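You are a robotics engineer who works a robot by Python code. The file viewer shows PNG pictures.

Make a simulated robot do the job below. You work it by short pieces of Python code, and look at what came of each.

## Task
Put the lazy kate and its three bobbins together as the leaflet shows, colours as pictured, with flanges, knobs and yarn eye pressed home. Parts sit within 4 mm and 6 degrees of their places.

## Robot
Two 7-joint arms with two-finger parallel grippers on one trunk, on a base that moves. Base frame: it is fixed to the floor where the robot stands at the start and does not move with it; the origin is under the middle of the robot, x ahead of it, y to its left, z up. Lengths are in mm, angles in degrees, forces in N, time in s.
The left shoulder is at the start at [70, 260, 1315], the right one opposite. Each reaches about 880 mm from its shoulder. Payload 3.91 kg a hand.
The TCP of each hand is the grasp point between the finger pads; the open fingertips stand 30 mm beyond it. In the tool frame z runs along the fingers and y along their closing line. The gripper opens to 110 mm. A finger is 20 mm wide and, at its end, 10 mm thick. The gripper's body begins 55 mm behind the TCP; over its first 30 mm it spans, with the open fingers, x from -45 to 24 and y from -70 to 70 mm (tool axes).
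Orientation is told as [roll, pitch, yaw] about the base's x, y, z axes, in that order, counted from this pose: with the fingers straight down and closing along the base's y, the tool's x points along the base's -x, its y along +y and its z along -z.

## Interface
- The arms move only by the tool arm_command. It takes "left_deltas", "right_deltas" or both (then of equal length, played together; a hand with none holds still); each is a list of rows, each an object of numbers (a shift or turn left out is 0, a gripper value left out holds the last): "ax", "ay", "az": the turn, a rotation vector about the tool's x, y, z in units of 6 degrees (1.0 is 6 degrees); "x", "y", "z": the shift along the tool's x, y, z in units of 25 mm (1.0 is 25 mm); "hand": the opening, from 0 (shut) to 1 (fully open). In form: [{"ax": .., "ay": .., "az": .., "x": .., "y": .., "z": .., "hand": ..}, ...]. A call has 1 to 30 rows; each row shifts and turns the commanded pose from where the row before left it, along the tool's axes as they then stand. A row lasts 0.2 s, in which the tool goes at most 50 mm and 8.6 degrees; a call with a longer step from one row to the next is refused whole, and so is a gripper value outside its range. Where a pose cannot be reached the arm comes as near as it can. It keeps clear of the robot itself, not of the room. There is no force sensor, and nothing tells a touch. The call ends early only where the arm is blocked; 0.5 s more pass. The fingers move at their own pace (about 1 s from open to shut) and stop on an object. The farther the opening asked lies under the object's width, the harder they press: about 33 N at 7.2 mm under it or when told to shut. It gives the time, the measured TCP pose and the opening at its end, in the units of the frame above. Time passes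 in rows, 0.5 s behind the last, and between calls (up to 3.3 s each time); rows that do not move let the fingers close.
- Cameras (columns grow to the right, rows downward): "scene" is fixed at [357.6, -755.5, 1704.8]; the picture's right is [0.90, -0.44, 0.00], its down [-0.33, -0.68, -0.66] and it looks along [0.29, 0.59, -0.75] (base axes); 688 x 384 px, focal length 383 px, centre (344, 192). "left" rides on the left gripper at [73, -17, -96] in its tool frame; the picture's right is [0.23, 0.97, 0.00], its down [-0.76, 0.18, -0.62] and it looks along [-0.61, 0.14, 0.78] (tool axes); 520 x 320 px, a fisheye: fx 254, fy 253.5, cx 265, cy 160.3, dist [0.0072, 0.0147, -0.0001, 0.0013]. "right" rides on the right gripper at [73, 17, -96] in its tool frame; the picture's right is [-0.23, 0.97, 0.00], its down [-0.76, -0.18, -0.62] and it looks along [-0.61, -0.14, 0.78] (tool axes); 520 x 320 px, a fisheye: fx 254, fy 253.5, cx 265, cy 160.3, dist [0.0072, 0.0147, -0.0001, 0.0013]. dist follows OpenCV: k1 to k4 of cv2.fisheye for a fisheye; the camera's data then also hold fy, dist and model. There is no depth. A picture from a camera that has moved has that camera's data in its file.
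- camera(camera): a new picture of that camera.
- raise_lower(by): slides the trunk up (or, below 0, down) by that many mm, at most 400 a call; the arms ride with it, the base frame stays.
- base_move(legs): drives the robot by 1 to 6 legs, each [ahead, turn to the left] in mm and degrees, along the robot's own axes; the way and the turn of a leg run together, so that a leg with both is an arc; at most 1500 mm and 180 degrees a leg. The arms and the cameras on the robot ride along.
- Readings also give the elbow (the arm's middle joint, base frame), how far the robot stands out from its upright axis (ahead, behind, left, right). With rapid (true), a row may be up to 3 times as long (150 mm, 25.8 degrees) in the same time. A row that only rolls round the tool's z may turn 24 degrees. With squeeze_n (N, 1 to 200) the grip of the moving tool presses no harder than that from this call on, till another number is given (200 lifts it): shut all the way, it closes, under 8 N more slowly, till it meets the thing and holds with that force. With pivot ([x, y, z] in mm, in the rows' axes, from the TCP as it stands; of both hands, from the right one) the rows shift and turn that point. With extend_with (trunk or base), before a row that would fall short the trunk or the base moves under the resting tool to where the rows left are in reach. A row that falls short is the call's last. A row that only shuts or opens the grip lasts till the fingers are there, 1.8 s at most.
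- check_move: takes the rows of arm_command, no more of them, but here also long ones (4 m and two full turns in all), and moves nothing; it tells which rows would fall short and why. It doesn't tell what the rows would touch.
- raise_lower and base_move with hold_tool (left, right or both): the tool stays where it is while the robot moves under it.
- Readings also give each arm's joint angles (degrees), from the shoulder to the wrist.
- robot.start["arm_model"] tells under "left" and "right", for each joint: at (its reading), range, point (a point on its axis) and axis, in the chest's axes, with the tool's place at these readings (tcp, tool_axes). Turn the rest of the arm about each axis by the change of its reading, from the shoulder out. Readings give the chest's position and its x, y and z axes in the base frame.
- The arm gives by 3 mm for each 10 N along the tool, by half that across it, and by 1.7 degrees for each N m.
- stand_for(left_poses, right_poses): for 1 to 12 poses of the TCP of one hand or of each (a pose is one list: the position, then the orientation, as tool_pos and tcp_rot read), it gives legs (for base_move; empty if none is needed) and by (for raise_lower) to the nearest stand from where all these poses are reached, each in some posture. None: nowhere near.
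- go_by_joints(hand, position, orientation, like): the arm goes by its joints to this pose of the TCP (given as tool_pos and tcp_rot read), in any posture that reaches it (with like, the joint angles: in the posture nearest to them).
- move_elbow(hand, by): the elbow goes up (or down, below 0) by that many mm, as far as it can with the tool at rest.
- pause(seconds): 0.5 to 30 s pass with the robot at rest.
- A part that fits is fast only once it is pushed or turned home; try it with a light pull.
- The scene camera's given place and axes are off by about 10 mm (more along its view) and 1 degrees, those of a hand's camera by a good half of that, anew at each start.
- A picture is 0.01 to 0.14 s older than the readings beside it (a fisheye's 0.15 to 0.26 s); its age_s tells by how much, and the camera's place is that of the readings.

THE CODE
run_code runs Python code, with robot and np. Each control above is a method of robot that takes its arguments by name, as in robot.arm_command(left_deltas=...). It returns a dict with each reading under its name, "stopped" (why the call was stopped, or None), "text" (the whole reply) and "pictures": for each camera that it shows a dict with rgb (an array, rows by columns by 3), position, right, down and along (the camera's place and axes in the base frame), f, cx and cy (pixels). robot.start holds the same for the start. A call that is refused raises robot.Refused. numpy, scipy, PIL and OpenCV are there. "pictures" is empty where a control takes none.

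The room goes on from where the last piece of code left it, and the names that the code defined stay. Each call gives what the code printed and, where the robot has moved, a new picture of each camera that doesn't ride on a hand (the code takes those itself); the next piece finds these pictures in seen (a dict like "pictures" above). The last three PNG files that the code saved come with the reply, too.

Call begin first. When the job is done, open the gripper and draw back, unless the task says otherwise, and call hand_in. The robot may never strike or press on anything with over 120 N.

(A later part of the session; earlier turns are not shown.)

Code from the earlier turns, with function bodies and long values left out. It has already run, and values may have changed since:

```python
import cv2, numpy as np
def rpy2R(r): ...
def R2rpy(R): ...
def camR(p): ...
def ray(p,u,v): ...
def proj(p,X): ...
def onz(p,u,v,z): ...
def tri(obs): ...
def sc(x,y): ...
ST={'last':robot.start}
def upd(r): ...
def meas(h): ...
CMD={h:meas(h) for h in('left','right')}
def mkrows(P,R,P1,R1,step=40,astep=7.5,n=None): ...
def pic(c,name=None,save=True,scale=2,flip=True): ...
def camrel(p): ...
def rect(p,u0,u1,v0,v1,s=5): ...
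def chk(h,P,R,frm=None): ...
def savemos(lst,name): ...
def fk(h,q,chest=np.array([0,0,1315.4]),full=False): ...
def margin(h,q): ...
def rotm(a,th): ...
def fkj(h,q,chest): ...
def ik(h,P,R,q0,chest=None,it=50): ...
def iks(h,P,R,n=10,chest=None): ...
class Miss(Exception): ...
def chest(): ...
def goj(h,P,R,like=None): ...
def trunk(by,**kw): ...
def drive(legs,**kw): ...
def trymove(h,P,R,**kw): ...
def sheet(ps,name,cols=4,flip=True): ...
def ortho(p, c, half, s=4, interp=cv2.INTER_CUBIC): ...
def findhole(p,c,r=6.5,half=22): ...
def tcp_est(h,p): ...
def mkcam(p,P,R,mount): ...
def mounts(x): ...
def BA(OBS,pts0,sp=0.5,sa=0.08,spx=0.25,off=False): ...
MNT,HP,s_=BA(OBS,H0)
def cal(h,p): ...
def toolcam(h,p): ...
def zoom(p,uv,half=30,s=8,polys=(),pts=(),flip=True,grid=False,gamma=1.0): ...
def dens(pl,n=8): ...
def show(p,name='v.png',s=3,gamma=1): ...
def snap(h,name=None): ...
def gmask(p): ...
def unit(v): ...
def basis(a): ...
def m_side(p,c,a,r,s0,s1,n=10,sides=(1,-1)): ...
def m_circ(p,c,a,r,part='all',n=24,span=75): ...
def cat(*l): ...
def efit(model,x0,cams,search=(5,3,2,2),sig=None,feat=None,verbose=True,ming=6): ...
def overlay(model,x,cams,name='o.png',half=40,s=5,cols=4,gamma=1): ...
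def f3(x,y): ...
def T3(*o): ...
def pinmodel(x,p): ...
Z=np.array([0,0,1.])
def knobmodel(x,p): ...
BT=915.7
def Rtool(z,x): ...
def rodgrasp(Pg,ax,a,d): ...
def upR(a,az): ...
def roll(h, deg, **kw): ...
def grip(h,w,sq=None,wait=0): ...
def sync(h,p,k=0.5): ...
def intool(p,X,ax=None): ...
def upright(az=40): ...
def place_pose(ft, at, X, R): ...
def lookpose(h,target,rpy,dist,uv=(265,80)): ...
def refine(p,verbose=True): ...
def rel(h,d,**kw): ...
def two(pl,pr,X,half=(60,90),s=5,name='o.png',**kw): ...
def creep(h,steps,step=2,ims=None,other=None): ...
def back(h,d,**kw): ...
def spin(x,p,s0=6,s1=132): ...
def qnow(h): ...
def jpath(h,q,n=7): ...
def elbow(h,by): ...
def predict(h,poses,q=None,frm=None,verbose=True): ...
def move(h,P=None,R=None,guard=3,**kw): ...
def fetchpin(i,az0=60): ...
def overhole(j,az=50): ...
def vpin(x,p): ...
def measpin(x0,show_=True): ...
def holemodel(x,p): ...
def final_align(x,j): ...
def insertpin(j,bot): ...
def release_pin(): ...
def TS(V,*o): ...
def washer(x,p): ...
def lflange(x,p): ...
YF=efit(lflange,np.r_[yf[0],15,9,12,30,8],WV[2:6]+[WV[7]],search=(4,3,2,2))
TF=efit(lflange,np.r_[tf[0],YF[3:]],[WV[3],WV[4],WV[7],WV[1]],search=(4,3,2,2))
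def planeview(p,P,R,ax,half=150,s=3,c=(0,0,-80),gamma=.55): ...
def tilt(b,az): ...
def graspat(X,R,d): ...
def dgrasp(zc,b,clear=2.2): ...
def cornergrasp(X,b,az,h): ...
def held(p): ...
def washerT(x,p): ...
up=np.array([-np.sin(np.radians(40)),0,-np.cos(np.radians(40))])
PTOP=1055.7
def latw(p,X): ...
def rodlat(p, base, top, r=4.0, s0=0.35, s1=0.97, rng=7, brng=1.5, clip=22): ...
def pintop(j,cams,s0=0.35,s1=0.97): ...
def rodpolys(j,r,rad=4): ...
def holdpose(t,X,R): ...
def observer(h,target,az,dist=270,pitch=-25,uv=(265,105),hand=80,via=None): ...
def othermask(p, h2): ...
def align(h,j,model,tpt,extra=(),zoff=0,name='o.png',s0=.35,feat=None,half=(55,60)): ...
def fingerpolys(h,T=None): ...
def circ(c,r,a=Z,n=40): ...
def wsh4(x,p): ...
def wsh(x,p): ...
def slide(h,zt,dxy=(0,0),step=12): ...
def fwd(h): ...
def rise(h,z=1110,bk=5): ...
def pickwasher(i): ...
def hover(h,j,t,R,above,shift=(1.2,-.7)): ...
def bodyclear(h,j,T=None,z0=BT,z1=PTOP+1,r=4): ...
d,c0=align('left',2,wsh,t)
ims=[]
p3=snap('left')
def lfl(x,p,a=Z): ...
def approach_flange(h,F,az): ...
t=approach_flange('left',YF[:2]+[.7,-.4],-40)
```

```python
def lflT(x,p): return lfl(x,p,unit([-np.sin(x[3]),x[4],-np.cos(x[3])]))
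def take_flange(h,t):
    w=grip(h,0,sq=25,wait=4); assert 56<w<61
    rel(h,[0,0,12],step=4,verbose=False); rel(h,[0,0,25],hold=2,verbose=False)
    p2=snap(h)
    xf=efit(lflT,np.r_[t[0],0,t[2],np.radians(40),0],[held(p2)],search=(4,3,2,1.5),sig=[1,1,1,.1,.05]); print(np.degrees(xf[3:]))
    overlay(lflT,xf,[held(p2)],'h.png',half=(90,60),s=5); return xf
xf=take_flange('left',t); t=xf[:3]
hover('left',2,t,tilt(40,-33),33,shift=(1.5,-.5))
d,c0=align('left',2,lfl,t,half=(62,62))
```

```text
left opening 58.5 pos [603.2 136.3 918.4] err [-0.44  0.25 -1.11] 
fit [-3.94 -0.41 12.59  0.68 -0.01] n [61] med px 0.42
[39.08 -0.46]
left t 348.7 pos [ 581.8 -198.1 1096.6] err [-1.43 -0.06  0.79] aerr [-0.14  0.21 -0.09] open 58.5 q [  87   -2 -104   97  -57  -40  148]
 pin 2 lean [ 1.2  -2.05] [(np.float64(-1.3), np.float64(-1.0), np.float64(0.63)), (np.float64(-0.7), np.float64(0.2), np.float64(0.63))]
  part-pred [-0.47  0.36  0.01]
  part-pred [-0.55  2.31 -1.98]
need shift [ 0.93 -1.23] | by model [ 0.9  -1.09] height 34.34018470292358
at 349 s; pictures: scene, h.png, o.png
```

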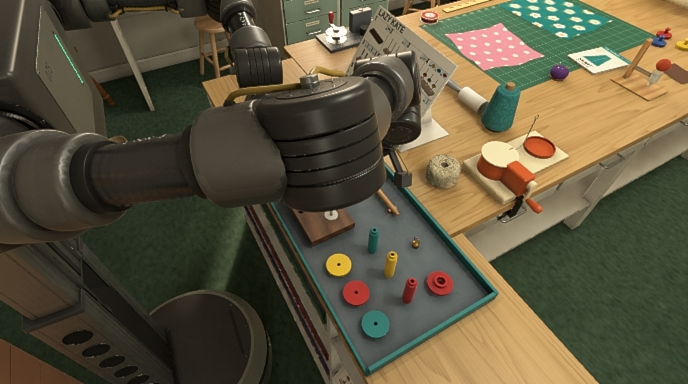

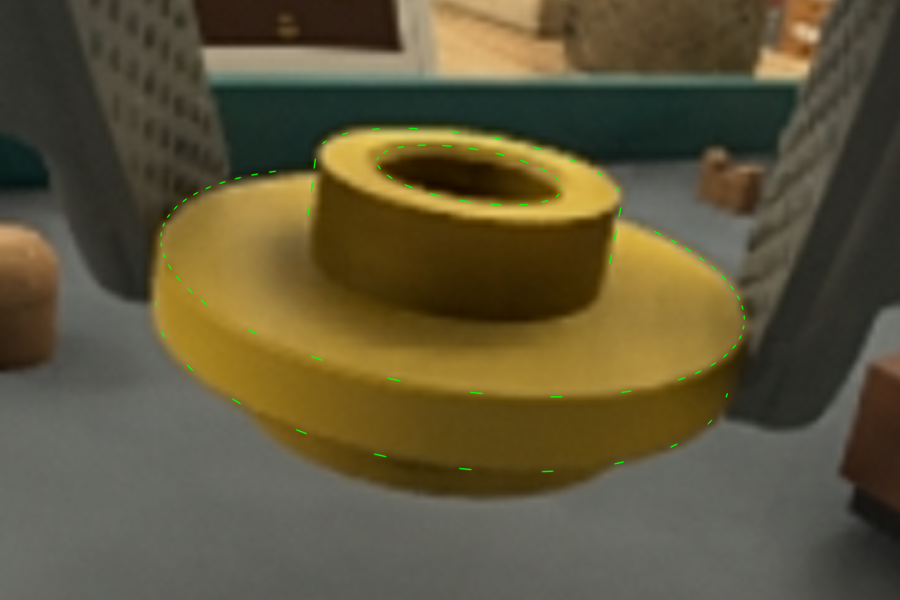

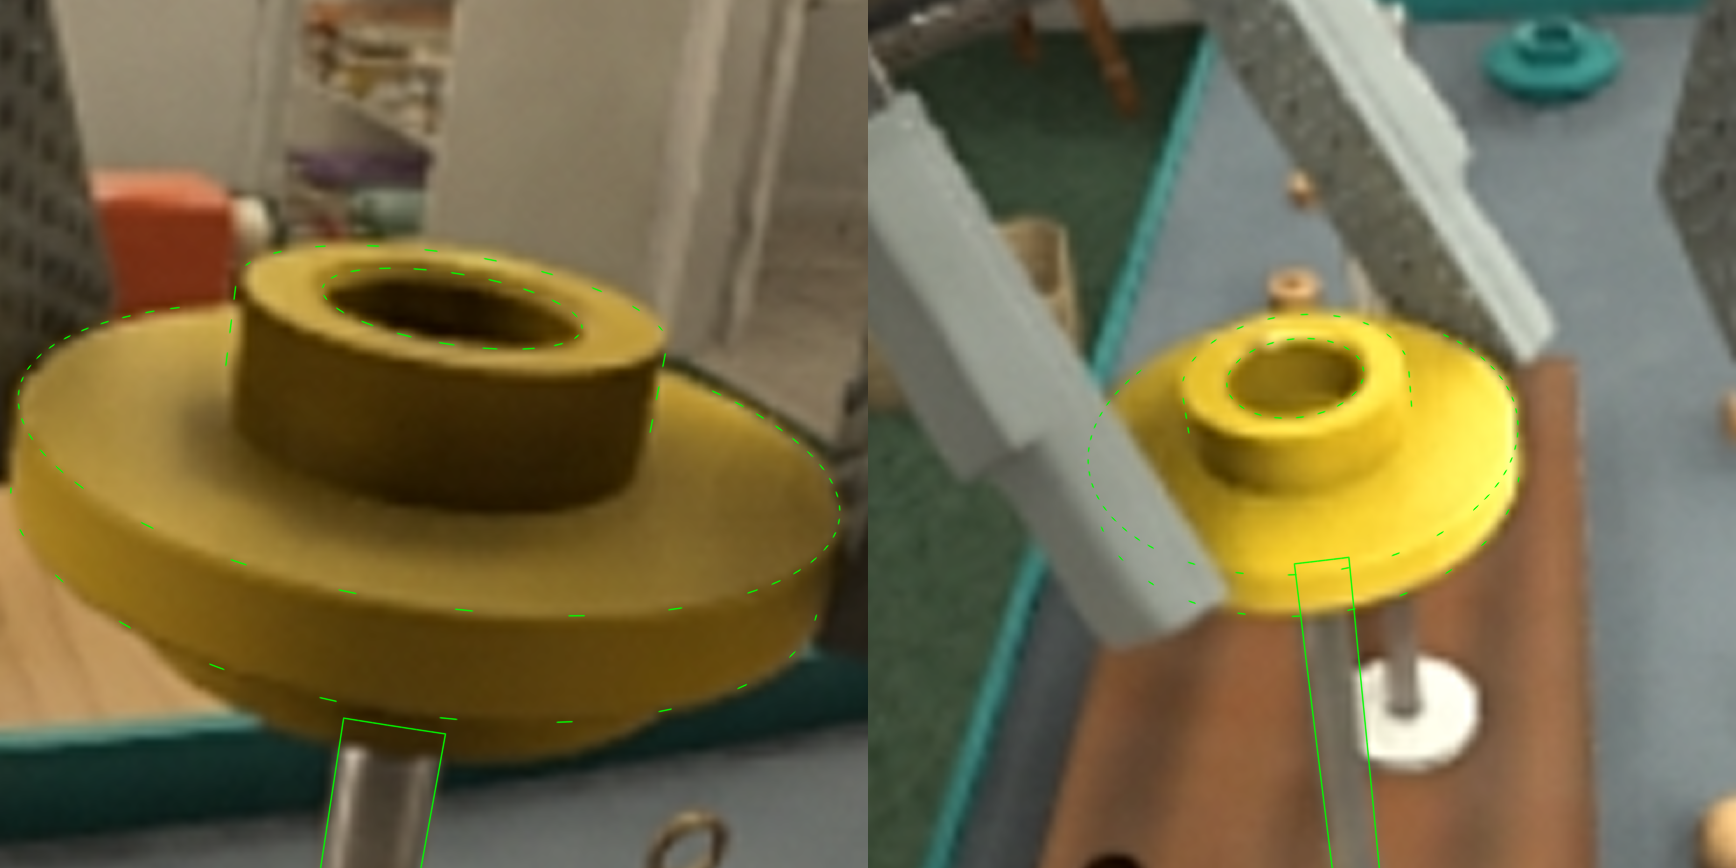

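```python
def thread(h,d,first,steps,t,lim=2.2,half=(62,50),s=4):
    rel(h,[d[0],d[1],-first],step=3,hold=2); ims=[]; ok=True
    for dz in steps:
        creep(h,[dz],ims=ims,step=1.5 if dz<5 else 3)
        if ims[-1]['T'][0][2]-CMD[h][0][2]>lim: print('LAG'); ok=False; break
    sel=ims[-6:]; row=[zoom(p,proj(held(p),t),half,s) for p in sel]
    while len(row)%3: row.append(np.zeros_like(row[0]))
    savemos([row[i:i+3] for i in range(0,len(row),3)],'o.png'); return ok
thread('left',d,7,[4,2.5,3,4,8,12],t)
```

```text
left t 349.8 pos [ 582.4 -200.3 1089.7] err [-1.77 -1.02  0.89] aerr [-0.14  0.21 -0.09] open 58.5 q [  86   -3 -104   96  -56  -40  147]
cmd z 1084.8 err [-0.15  0.91  0.74] aerr [-0.24  0.26 -0.06] open 58.5
cmd z 1082.3 err [-0.31 -0.02  0.21] aerr [-0.21  0.23 -0.09] open 58.5
cmd z 1079.3 err [-0.37 -1.44  0.65] aerr [-0.19  0.23 -0.12] open 58.5
cmd z 1075.3 err [-1.17  0.29  0.06] aerr [-0.15  0.25 -0.1 ] open 58.5
cmd z 1067.3 err [-0.16  0.23  1.  ] aerr [-0.26  0.27 -0.09] open 58.5
cmd z 1055.3 err [-1.08 -0.5   1.23] aerr [-0.24  0.17 -0.18] open 58.5
at 356 s; pictures: scene, o.png
```

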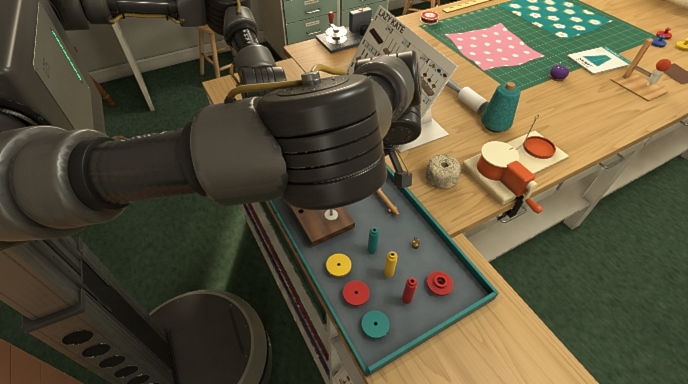

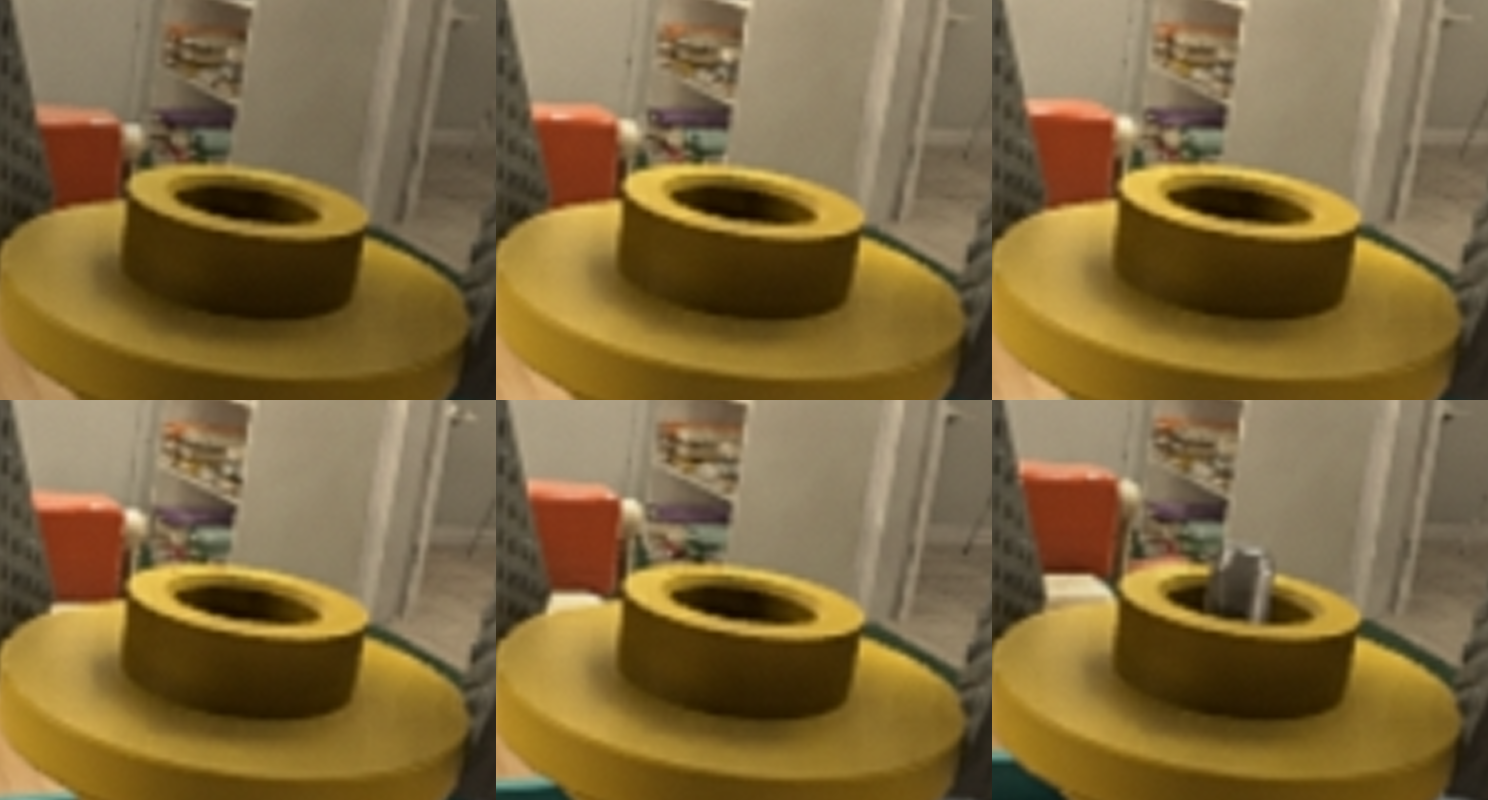

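```python
slide('left',951.3,(-0.5,0.8)); grip('left',72,wait=1); p3=snap('left'); show(p3,'a.png',2)
rise('left',1115)
t=approach_flange('left',TF[:2]+[.2,-.6],-40)
```

```text
left t 358.5 pos [ 580.7 -199.   952.1] err [-2.97 -0.52  0.8 ] aerr [-0.19  0.12 -0.09] open 58.5 q [  73   -4 -117   82  -31  -43  128]
left opening 72.4 pos [ 581.7 -198.7  952.8] err [-1.97 -0.22  1.5 ] 
fit [601.44 293.69 911.73] n [85] med px 0.4
[ 0.19 -0.64  0.43]
left t 368.3 pos [591.5 300.9 918.6] err [-0.85 -0.9  -0.91] aerr [-0.16 -0.09  0.13] open 76.3 q [  63   60 -110   87   -7    1   72]
fit [601.8  292.38 912.05] n [88] med px 0.47
in tool [-5.27 -0.19 14.49] plan [-3.63  0.   13.76]
at 368 s; pictures: scene, a.png, o.png
```

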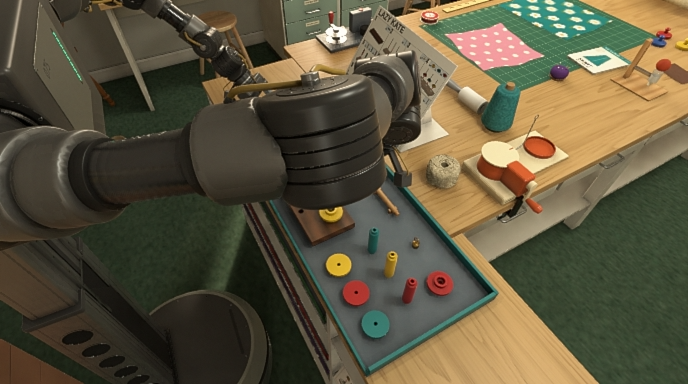

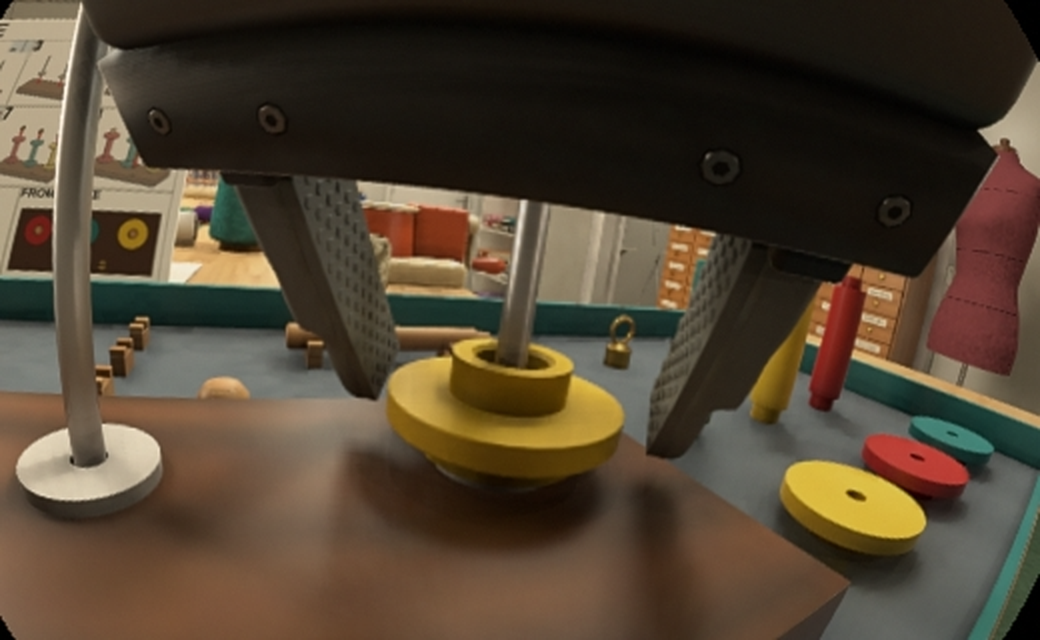

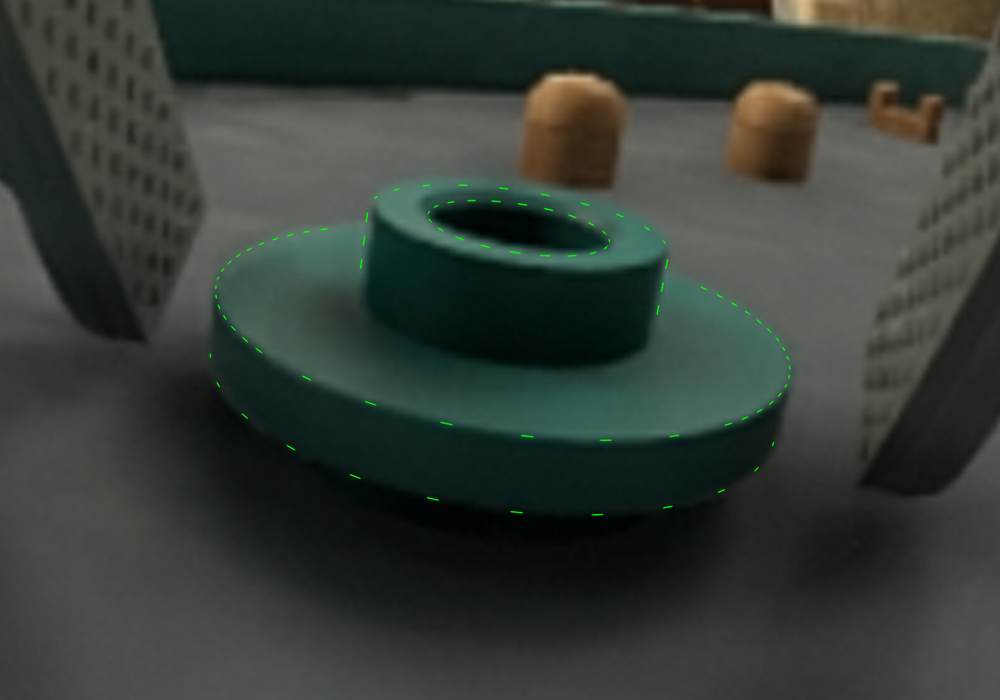

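```python
def lfl(x,p,a=Z):
    c=x[:3] # hub top
    return cat(m_circ(p,c,a,15.1,'far',20,80),m_circ(p,c,a,9.1,'all',20),m_circ(p,c-a*9.6,a,30,'sides',32,40),m_circ(p,c-a*9.6,a,30,'near',16,45),m_circ(p,c-a*16.8,a,30,'near',24,75),m_side(p,c,a,15.1,-6,-1,3))
rel('left',fwd('left')*1.0,verbose=False)
xf=take_flange('left',np.array([-4.4,0,13.6])); t=xf[:3]
observer('right',np.r_[HP[1][:2],PTOP+10],112,dist=255)
hover('left',1,t,tilt(40,-33),33,shift=(1.5,-1))
d,c0=align('left',1,lfl,t,half=(62,62))
```

```text
left opening 58.2 pos [591.9 302.6 920.2] err [-1.21  1.45  0.69] 
fit [-3.91 -0.57 12.86  0.69 -0.01] n [60] med px 0.3
[39.37 -0.46]
right t 374.0 pos [ 604.4 -189.8 1170.5] err [ 1.11 -0.19  2.31] aerr [ 0.03 -0.08 -0.04] open 79.8 q [ 105   22 -115   90  -50   31   53]
left t 379.6 pos [ 575.3  -96.6 1097.3] err [-1.13  1.57  1.26] aerr [-0.07  0.17 -0.23] open 58.2 q [  84   14 -102  111  -55  -45  142]
 pin 1 lean [-1.19 -0.18] [(np.float64(-0.7), np.float64(-0.5), np.float64(0.64)), (np.float64(1.2), np.float64(0.0), np.float64(0.59))]
  part-pred [-0.63  0.44  0.04]
  part-pred [-0.87  0.87 -0.6 ]
need shift [-1.5  -0.77] | by model [-2.28 -0.26] height 34.10238251452597
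at 380 s; pictures: scene, h.png, o.png
```

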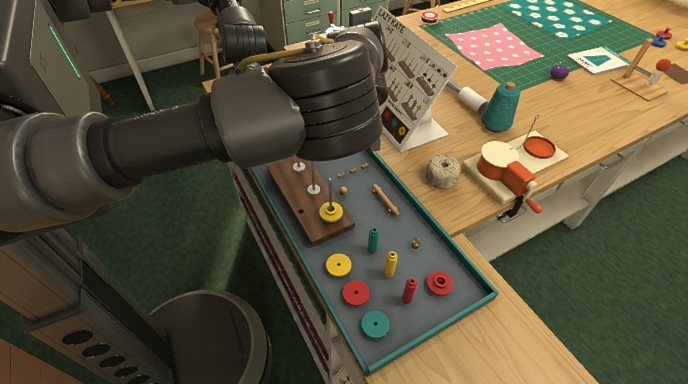

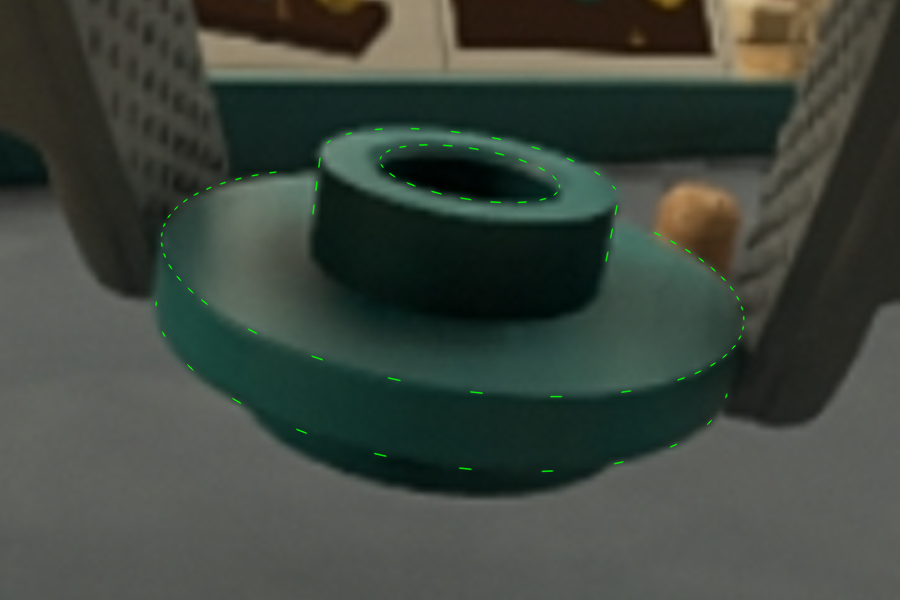

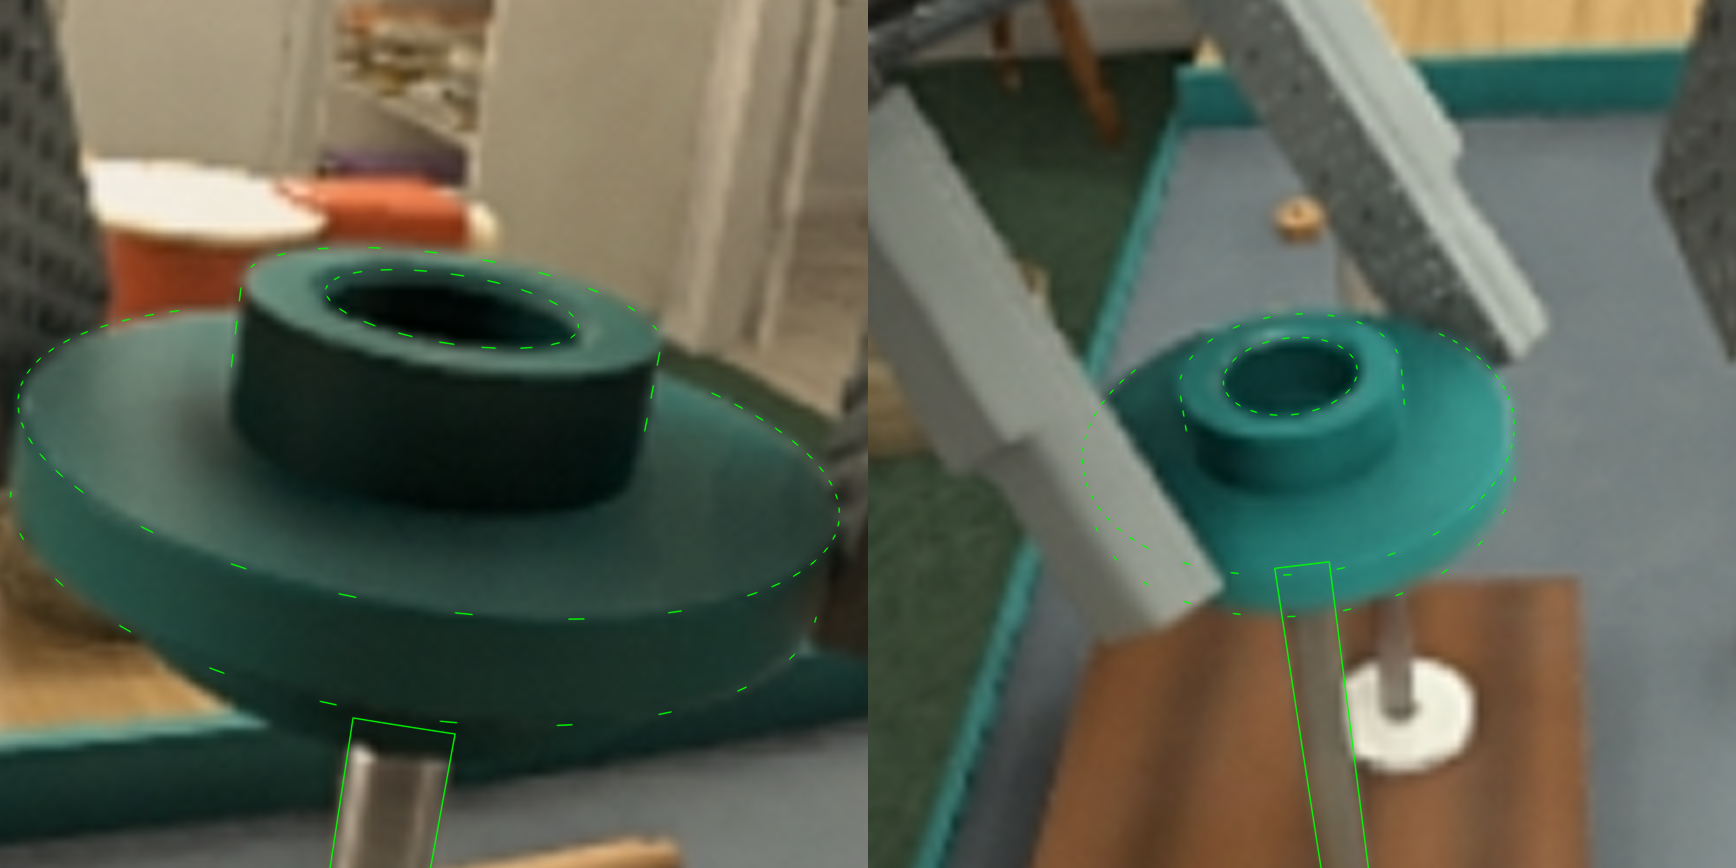

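```python
def rodlat(p,base,top,r=3.9,s0=0.35,s1=0.97,rng=6,brng=1.5,clip=22,strip=None):
    w=latw(p,top); ss=np.linspace(s0,s1,60); o=np.arange(-rng-r-4,rng+r+4.01,.1)
    X=(base+ss[:,None]*(top-base))[:,None,:]+o[None,:,None]*w
    m=proj(p,X).astype(np.float32); im=cv2.remap(p['rgb'].astype(np.float32),m[...,0],m[...,1],cv2.INTER_CUBIC)
    bad=cv2.remap(gmask(p),m[...,0],m[...,1],cv2.INTER_NEAREST,borderValue=1)>0
    Y=im.mean(2,keepdims=True); ft_=np.concatenate([Y*1.2,3.5*(im-Y)],2)
    mmpx=np.linalg.norm(top-p['position'])/254; k=max(2,int(round(mmpx*6)))
    g=np.zeros(im.shape[:2]); g[:,k:-k]=np.linalg.norm(ft_[:,2*k:]-ft_[:,:-2*k],axis=2); g=np.log1p(g/clip); g[bad]=0
    best=(-1,0,0); ar=np.arange(len(ss))
    for b in np.arange(-brng,brng+.01,.25):
        dl=np.arange(-rng,rng+.01,.1); c=b+(dl[:,None]-b)*ss[None,:]
        iL=np.round((c-r-o[0])/.1).astype(int); iR=np.round((c+r-o[0])/.1).astype(int)
        sc_=np.sqrt(g[ar,iL]*g[ar,iR]).mean(1)-0.003*b*b; i=sc_.argmax()
        if sc_[i]>best[0]: best=(sc_[i],dl[i],b)
    v=np.clip(Y*1.3+(im-Y)*2.5,0,255).astype(np.uint8); c=best[2]+(best[1]-best[2])*ss
    v=cv2.resize(v,None,fx=1,fy=8,interpolation=cv2.INTER_LINEAR)
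    for sg in(1,-1):
        for i in range(0,60,2): cv2.circle(v,(int((c[i]+sg*r-o[0])/.1),i*8+4),1,(255,0,255),-1)
    ST.setdefault('strips',[]).append(v[::-1,::-1])
    return w,best[1],best[2],best[0]
def align(h,j,model,tpt,name='o.png',s0=.3,s1=(.97,.85),feat=None,half=(55,60),sig=1.5):
    o='right' if h=='left' else 'left'; ST['strips']=[]
    ph=snap(h); po=othermask(snap(o),h); ST['ph'],ST['po']=ph,po
    base=np.r_[HP[j][:2],BT]; top=np.r_[HP[j][:2],PTOP]
    res=[rodlat(p,base,top,s0=s0,s1=s) for p,s in zip((ph,po),s1)]
    c0=ph['T'][0]+ph['T'][1]@tpt; offs=[];ims=[];W=[]
    for p,r in zip((ph,po),res):
        x=efit(model,c0,[p],search=(3,2,1.5),sig=[sig]*3,verbose=False,feat=feat)
        w=r[0]; pt=top+w*r[1]; offs.append(w@(pt-x)); W.append(w[:2])
        X,T=model(x,p); ims.append(zoom(p,proj(p,c0-[0,0,10]),half,5,rodpolys(j,r)+[[a-t*.5,a+t*.5] for a,t in zip(X,T)])); print('  part-pred',x-c0,'rod top %.1f base %.1f score %.2f'%r[1:],'lateral need %.2f'%offs[-1])
    d=np.linalg.solve(np.array(W),np.array(offs)); lean=np.linalg.solve(np.array(W),np.array([r[1] for r in res]))
    H=ims[0].shape[0]; savemos([ims+[cv2.resize(s,(260,H)) for s in ST['strips']]],name)
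    print('need shift',d,'| by model',(top[:2]+lean-c0[:2]),'lean',lean,'height',c0[2]-PTOP); return d,c0
d,c0=align('left',1,lfl,t,half=(62,62))
```

```text
part-pred [-0.46  0.32 -0.03] rod top -0.8 base -0.2 score 0.59 lateral need -1.44
  part-pred [-0.9   0.84 -0.62] rod top 1.3 base 0.0 score 0.90 lateral need 1.70
need shift [-1.55 -0.83] | by model [-2.37 -0.33] lean [-1.28 -0.25] height 34.10238251452597
at 380 s; pictures: o.png
```

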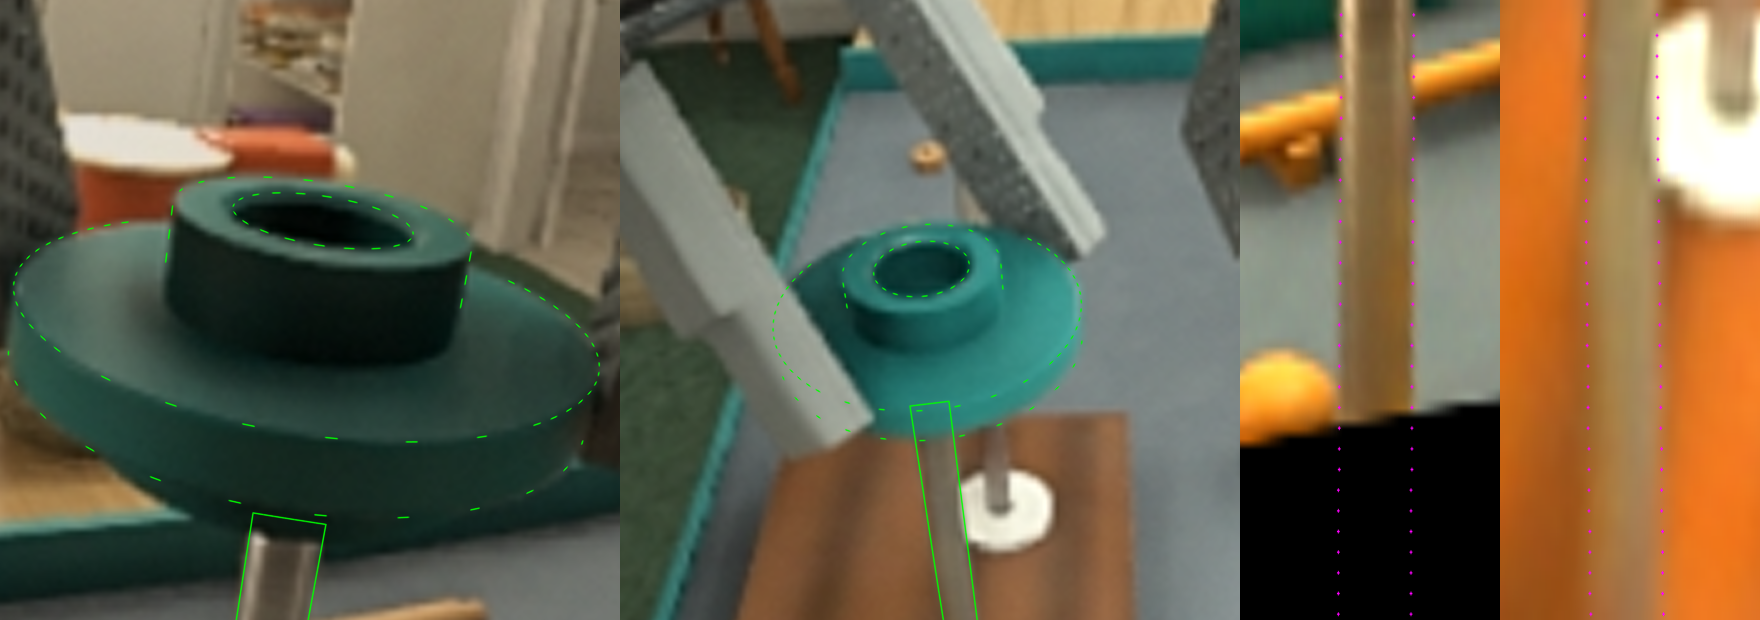

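```python
thread('left',np.array([-1.15,-1.0]),7,[4,2.5,3,4,8,12],t)
```

```text
left t 380.6 pos [ 574.4  -98.  1089.6] err [-0.88  1.17  0.56] aerr [-0.02  0.25 -0.13] open 58.2 q [  83   14 -102  110  -55  -46  141]
cmd z 1085.0 err [0.72 1.19 1.26] aerr [-0.1   0.14 -0.16] open 58.2
cmd z 1082.5 err [-0.58  0.9   0.7 ] aerr [-0.13  0.06 -0.2 ] open 58.2
cmd z 1079.5 err [-0.45  1.58  1.61] aerr [-0.19  0.13 -0.21] open 58.2
cmd z 1075.5 err [-0.06  0.51  0.4 ] aerr [-0.08  0.15 -0.1 ] open 58.2
cmd z 1067.5 err [0.1  0.18 0.12] aerr [-0.1   0.07 -0.12] open 58.2
cmd z 1055.5 err [-0.92  0.92  1.  ] aerr [-0.05  0.13 -0.04] open 58.2
at 387 s; pictures: scene, o.png
```

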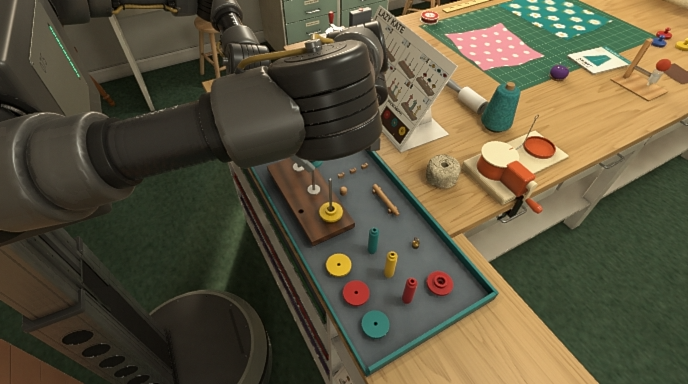

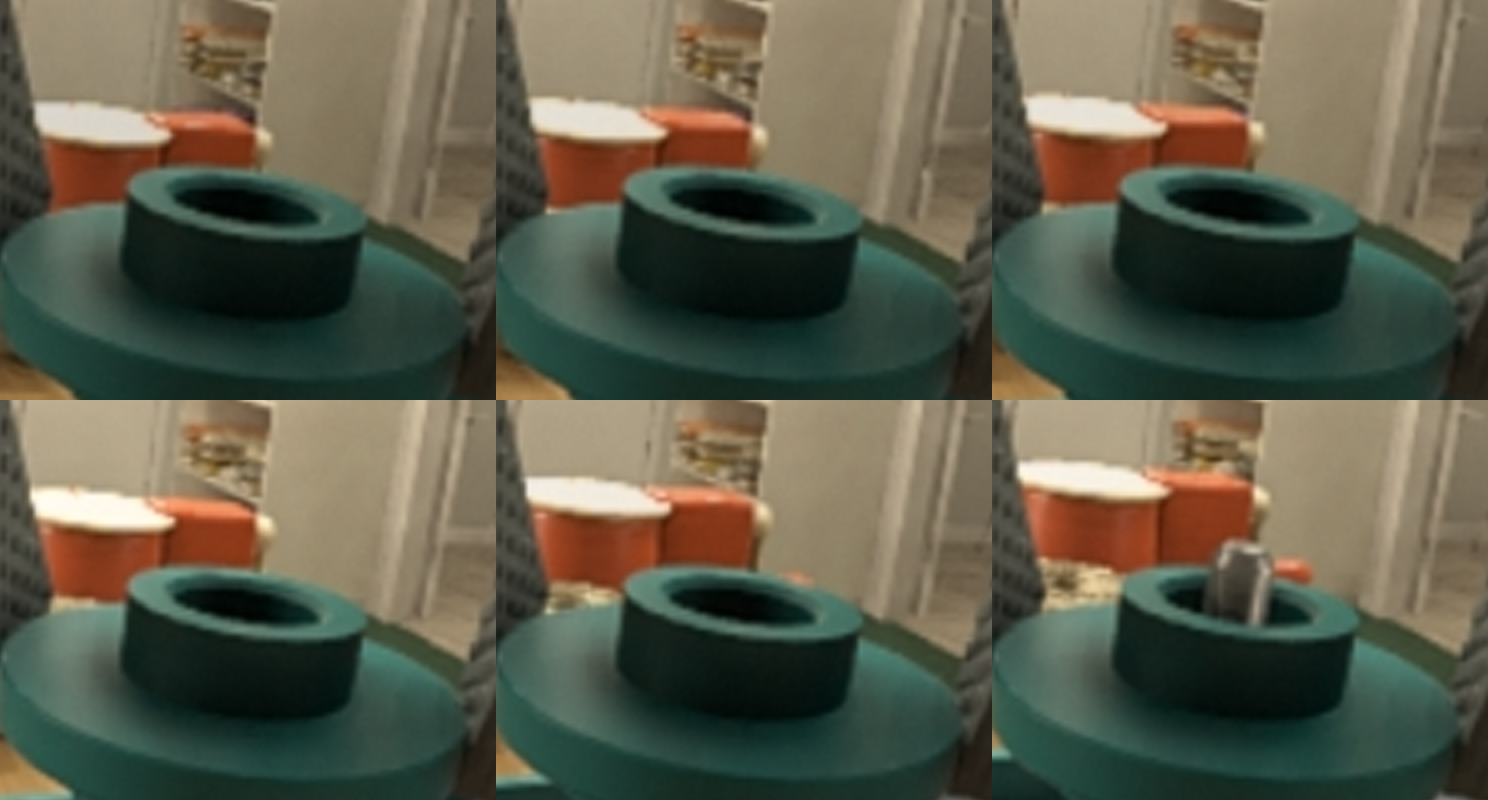

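```python
slide('left',951.3,(0.9,0)); grip('left',72,wait=1); p3=snap('left'); show(p3,'a.png',2)
rise('left',1120)
move('left',[570,160,1150],[0,-25,-70],verbose=False)
RV=[]
move('right',[600,-380,1130],[0,0,90],hand=110,verbose=False)
for P,R in [([600,-400,1060],[0,0,90]),([600,-400,1050],[0,0,180]),([700,-400,1060],[0,0,180]),([720,-400,1060],[0,0,90]),([720,-420,1050],[0,0,10]),([600,-410,1050],[0,0,15]),([560,-420,1010],[0,-30,20]),([660,-510,1030],[0,-30,80])]:
    if trymove('right',P,R,hold=3,astep=8.4): RV.append(snap('right'))
sheet(RV,'sheet.png',3)
```

```text
left t 389.5 pos [575.2 -97.9 952.5] err [-0.98  1.27  1.2 ] aerr [-0.07  0.17 -0.23] open 58.2 q [  69   14 -112   96  -25  -48  114]
left opening 72.4 pos [575.4 -97.8 952.5] err [-0.78  1.37  1.2 ] 
right t 397.6 pos [ 599.1 -400.7 1062. ] err [-0.9 -0.7  2. ] aerr [-0.1 -0.2  0.1] open 109.8 q [ 101   34 -127   94  -59    7   59]
right t 400.5 pos [ 600.5 -400.2 1051.5] err [ 0.5 -0.2  1.5] aerr [ 0.   0.  -0.2] open 109.8 q [ 100   34 -127   93  -58    7  -31]
right t 401.8 pos [ 698.8 -400.8 1061.4] err [-1.2 -0.8  1.4] aerr [ 0.   0.2 -0.4] open 109.8 q [  95   22 -126   60  -62   21  -48]
right t 404.7 pos [ 720.1 -399.5 1061.5] err [0.1 0.5 1.5] aerr [ 0.2 -0.  -0.2] open 109.8 q [  88   18 -109   43  -75   14   26]
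right t 407.4 pos [ 720.6 -420.2 1051.2] err [ 0.6 -0.2  1.2] aerr [ 0.   0.  -0.2] open 109.8 q [  87   19 -109   40  -74   14  103]
right t 409.1 pos [ 600.8 -409.6 1052.5] err [0.8 0.4 2.5] aerr [0. 0. 0.] open 109.8 q [  93   38 -111   91  -71    2  128]
right t 410.8 pos [ 560.1 -419.9 1010.4] err [0.1 0.1 0.4] aerr [-0.09 -0.25  0.2 ] open 109.8 q [  78   59 -109  115  -35  -31  110]
right t 413.1 pos [ 658.6 -511.  1032.3] err [-1.4 -1.   2.3] aerr [ 0.39 -0.07 -0.3 ] open 109.8 q [  87   46 -120   60  -42   39   37]
at 413 s; pictures: scene, a.png, sheet.png
```

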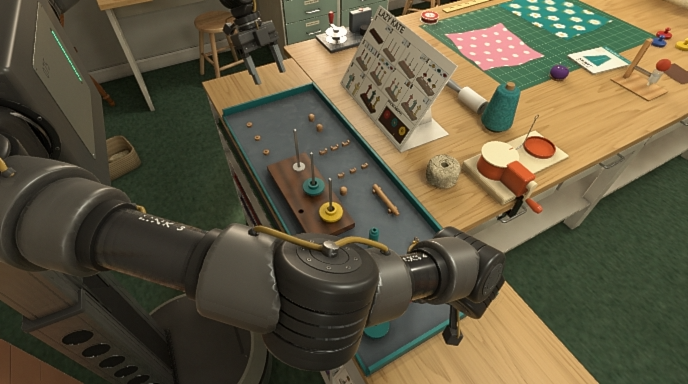

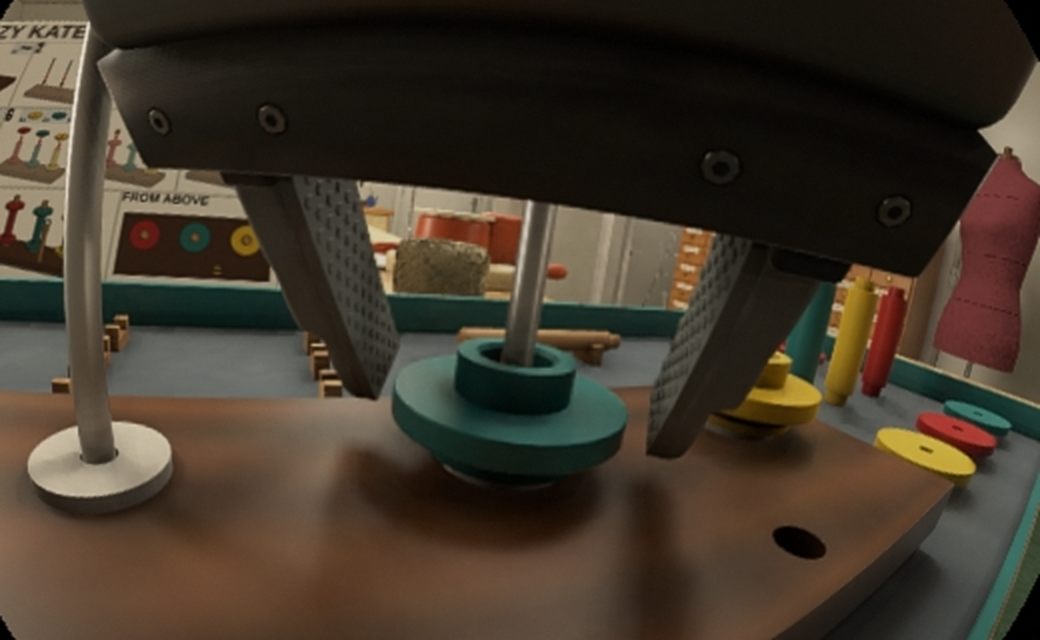

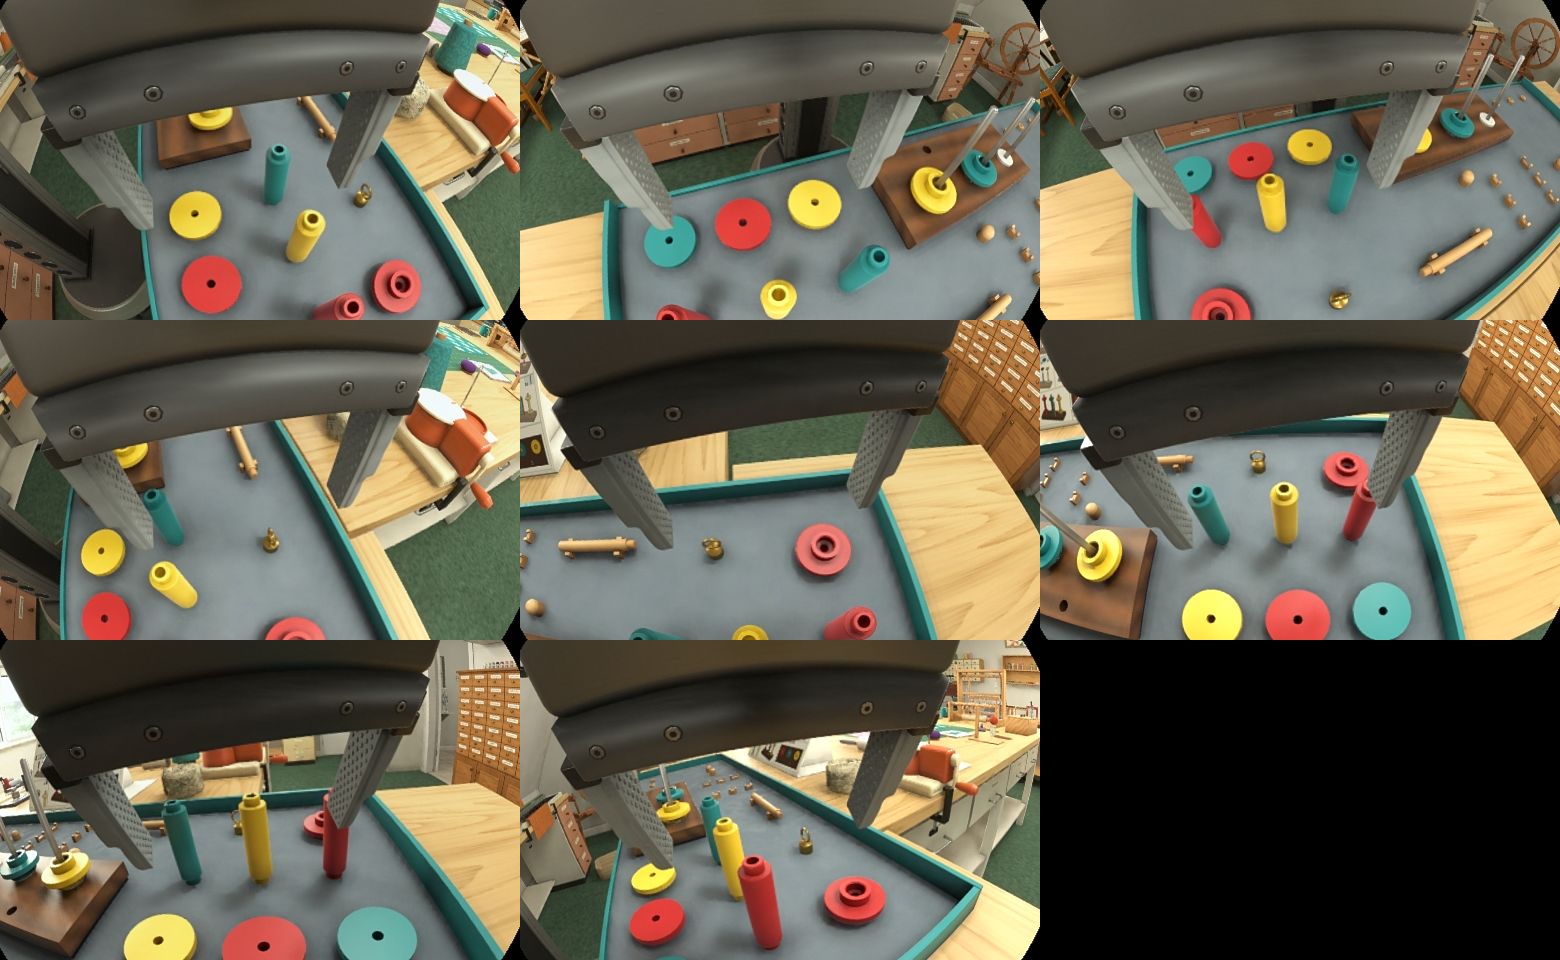

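```python
ct=TS(RV,(0,278,148),(1,877,256),(2,1347,158),(5,1197,490),(6,173,802)); cy=TS(RV,(0,312,217),(1,778,294),(2,1270,180),(3,160,571),(5,1285,488),(6,253,796),(7,725,820)); cr=TS(RV,(0,352,305),(4,863,621),(7,755,860))
rf=TS(RV,(0,402,283),(4,826,545),(5,1348,464),(7,856,887))
uy=TS(RV,(0,195,213),(1,814,202),(2,1310,144),(5,1211,618),(6,158,940)); ur=TS(RV,(0,211,283),(1,743,222),(2,1251,159),(5,1298,619),(6,263,946)); ut=TS(RV,(1,669,240),(5,1383,610),(6,378,936))
for a in(ct,cy,cr,rf,uy,ur,ut): print(a)
def core(x,p,a=Z):
    c=x[:3] # top centre; x3 body r, x4 spigot r, x5 spigot len, x6 bore r, x7 body len
    return cat(m_side(p,c,a,x[3],-x[5]-x[7]+4,-x[5]-4,12),m_circ(p,c,a,x[4],'far',16,80),m_circ(p,c,a,x[6],'all',12),m_circ(p,c-a*(x[5]+x[7]),a,x[3],'near',12,60),m_side(p,c,a,x[4],-x[5]+1,-1.5,2))
CO={}
for n,c,vs in(('y',cy,(0,2,3,5,6)),('t',ct,(0,1,2,5,6)),('r',cr,(6,7,4,0))):
    CO[n]=efit(core,np.r_[c[0],11.5,8,8,5,80] if n=='y' else np.r_[c[0],CO['y'][3:]],[RV[k] for k in vs],search=(5,3,2,2),sig=[3,3,3,3,3,.01,2,10])
overlay(core,CO['y'],[RV[k] for k in(0,5,6)],'o1.png',half=(30,60),s=9)
RF=efit(lfl,rf[0],[RV[k] for k in(0,4,5,7)],search=(3,2,2))
def ufl(x,p,a=Z):
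    c=x[:3]; return cat(m_circ(p,c,a,30,'far',28,85),m_circ(p,c,a,x[4],'all',12),m_circ(p,c-a*x[3],a,30,'near',28,80))
UF={n:efit(ufl,np.r_[c[0],7.2,4.5],[RV[k] for k in(0,1,2,5,6)],search=(3,2,2)) for n,c in(('y',uy),('r',ur),('t',ut))}
show(RV[6],'a.png',3)
```

```text
(array([ 645.06, -331.58,  982.98]), [3.41, 0.83, 0.87, 0.85, 2.97])
(array([ 650.76, -405.22,  981.72]), [3.83, 0.82, 0.72, 1.86, 1.7, 3.99, 0.44])
(array([ 656.32, -478.31,  980.04]), [1.94, 2.02, 1.28])
(array([ 744.33, -480.46,  912.61]), [2.02, 0.16, 1.46, 0.31])
(array([ 551.24, -336.2 ,  902.45]), [1.57, 0.4, 0.48, 0.74, 1.66])
(array([ 556.5 , -418.82,  901.85]), [1.46, 0.77, 0.47, 1.47, 1.93])
(array([ 561.63, -503.11,  901.48]), [1.3, 1.03, 1.49])
fit [ 650.73 -405.21  981.69   11.77    4.61    8.      4.16   76.16] n [53, 54, 54, 54, 53] med px 0.6
fit [ 645.5  -330.53  982.13   11.58    4.42    8.      4.31   77.06] n [54, 54, 54, 50, 53] med px 0.36
fit [ 655.08 -479.67  980.63   13.15    5.39    8.      3.62   79.17] n [19, 41, 36, 37] med px 0.46
fit [ 745.62 -479.87  911.95] n [88, 85, 74, 83] med px 0.67
fit [ 551.02 -336.01  902.19    4.73    4.21] n [38, 40, 40, 32, 31] med px 0.47
fit [ 556.22 -419.18  902.5     5.17    4.16] n [40, 40, 40, 31, 28] med px 0.39
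fit [ 561.5  -502.79  902.49    0.21    4.23] n [0, 35, 29, 36, 33] med px 0.41
at 413 s; pictures: o1.png, a.png
```

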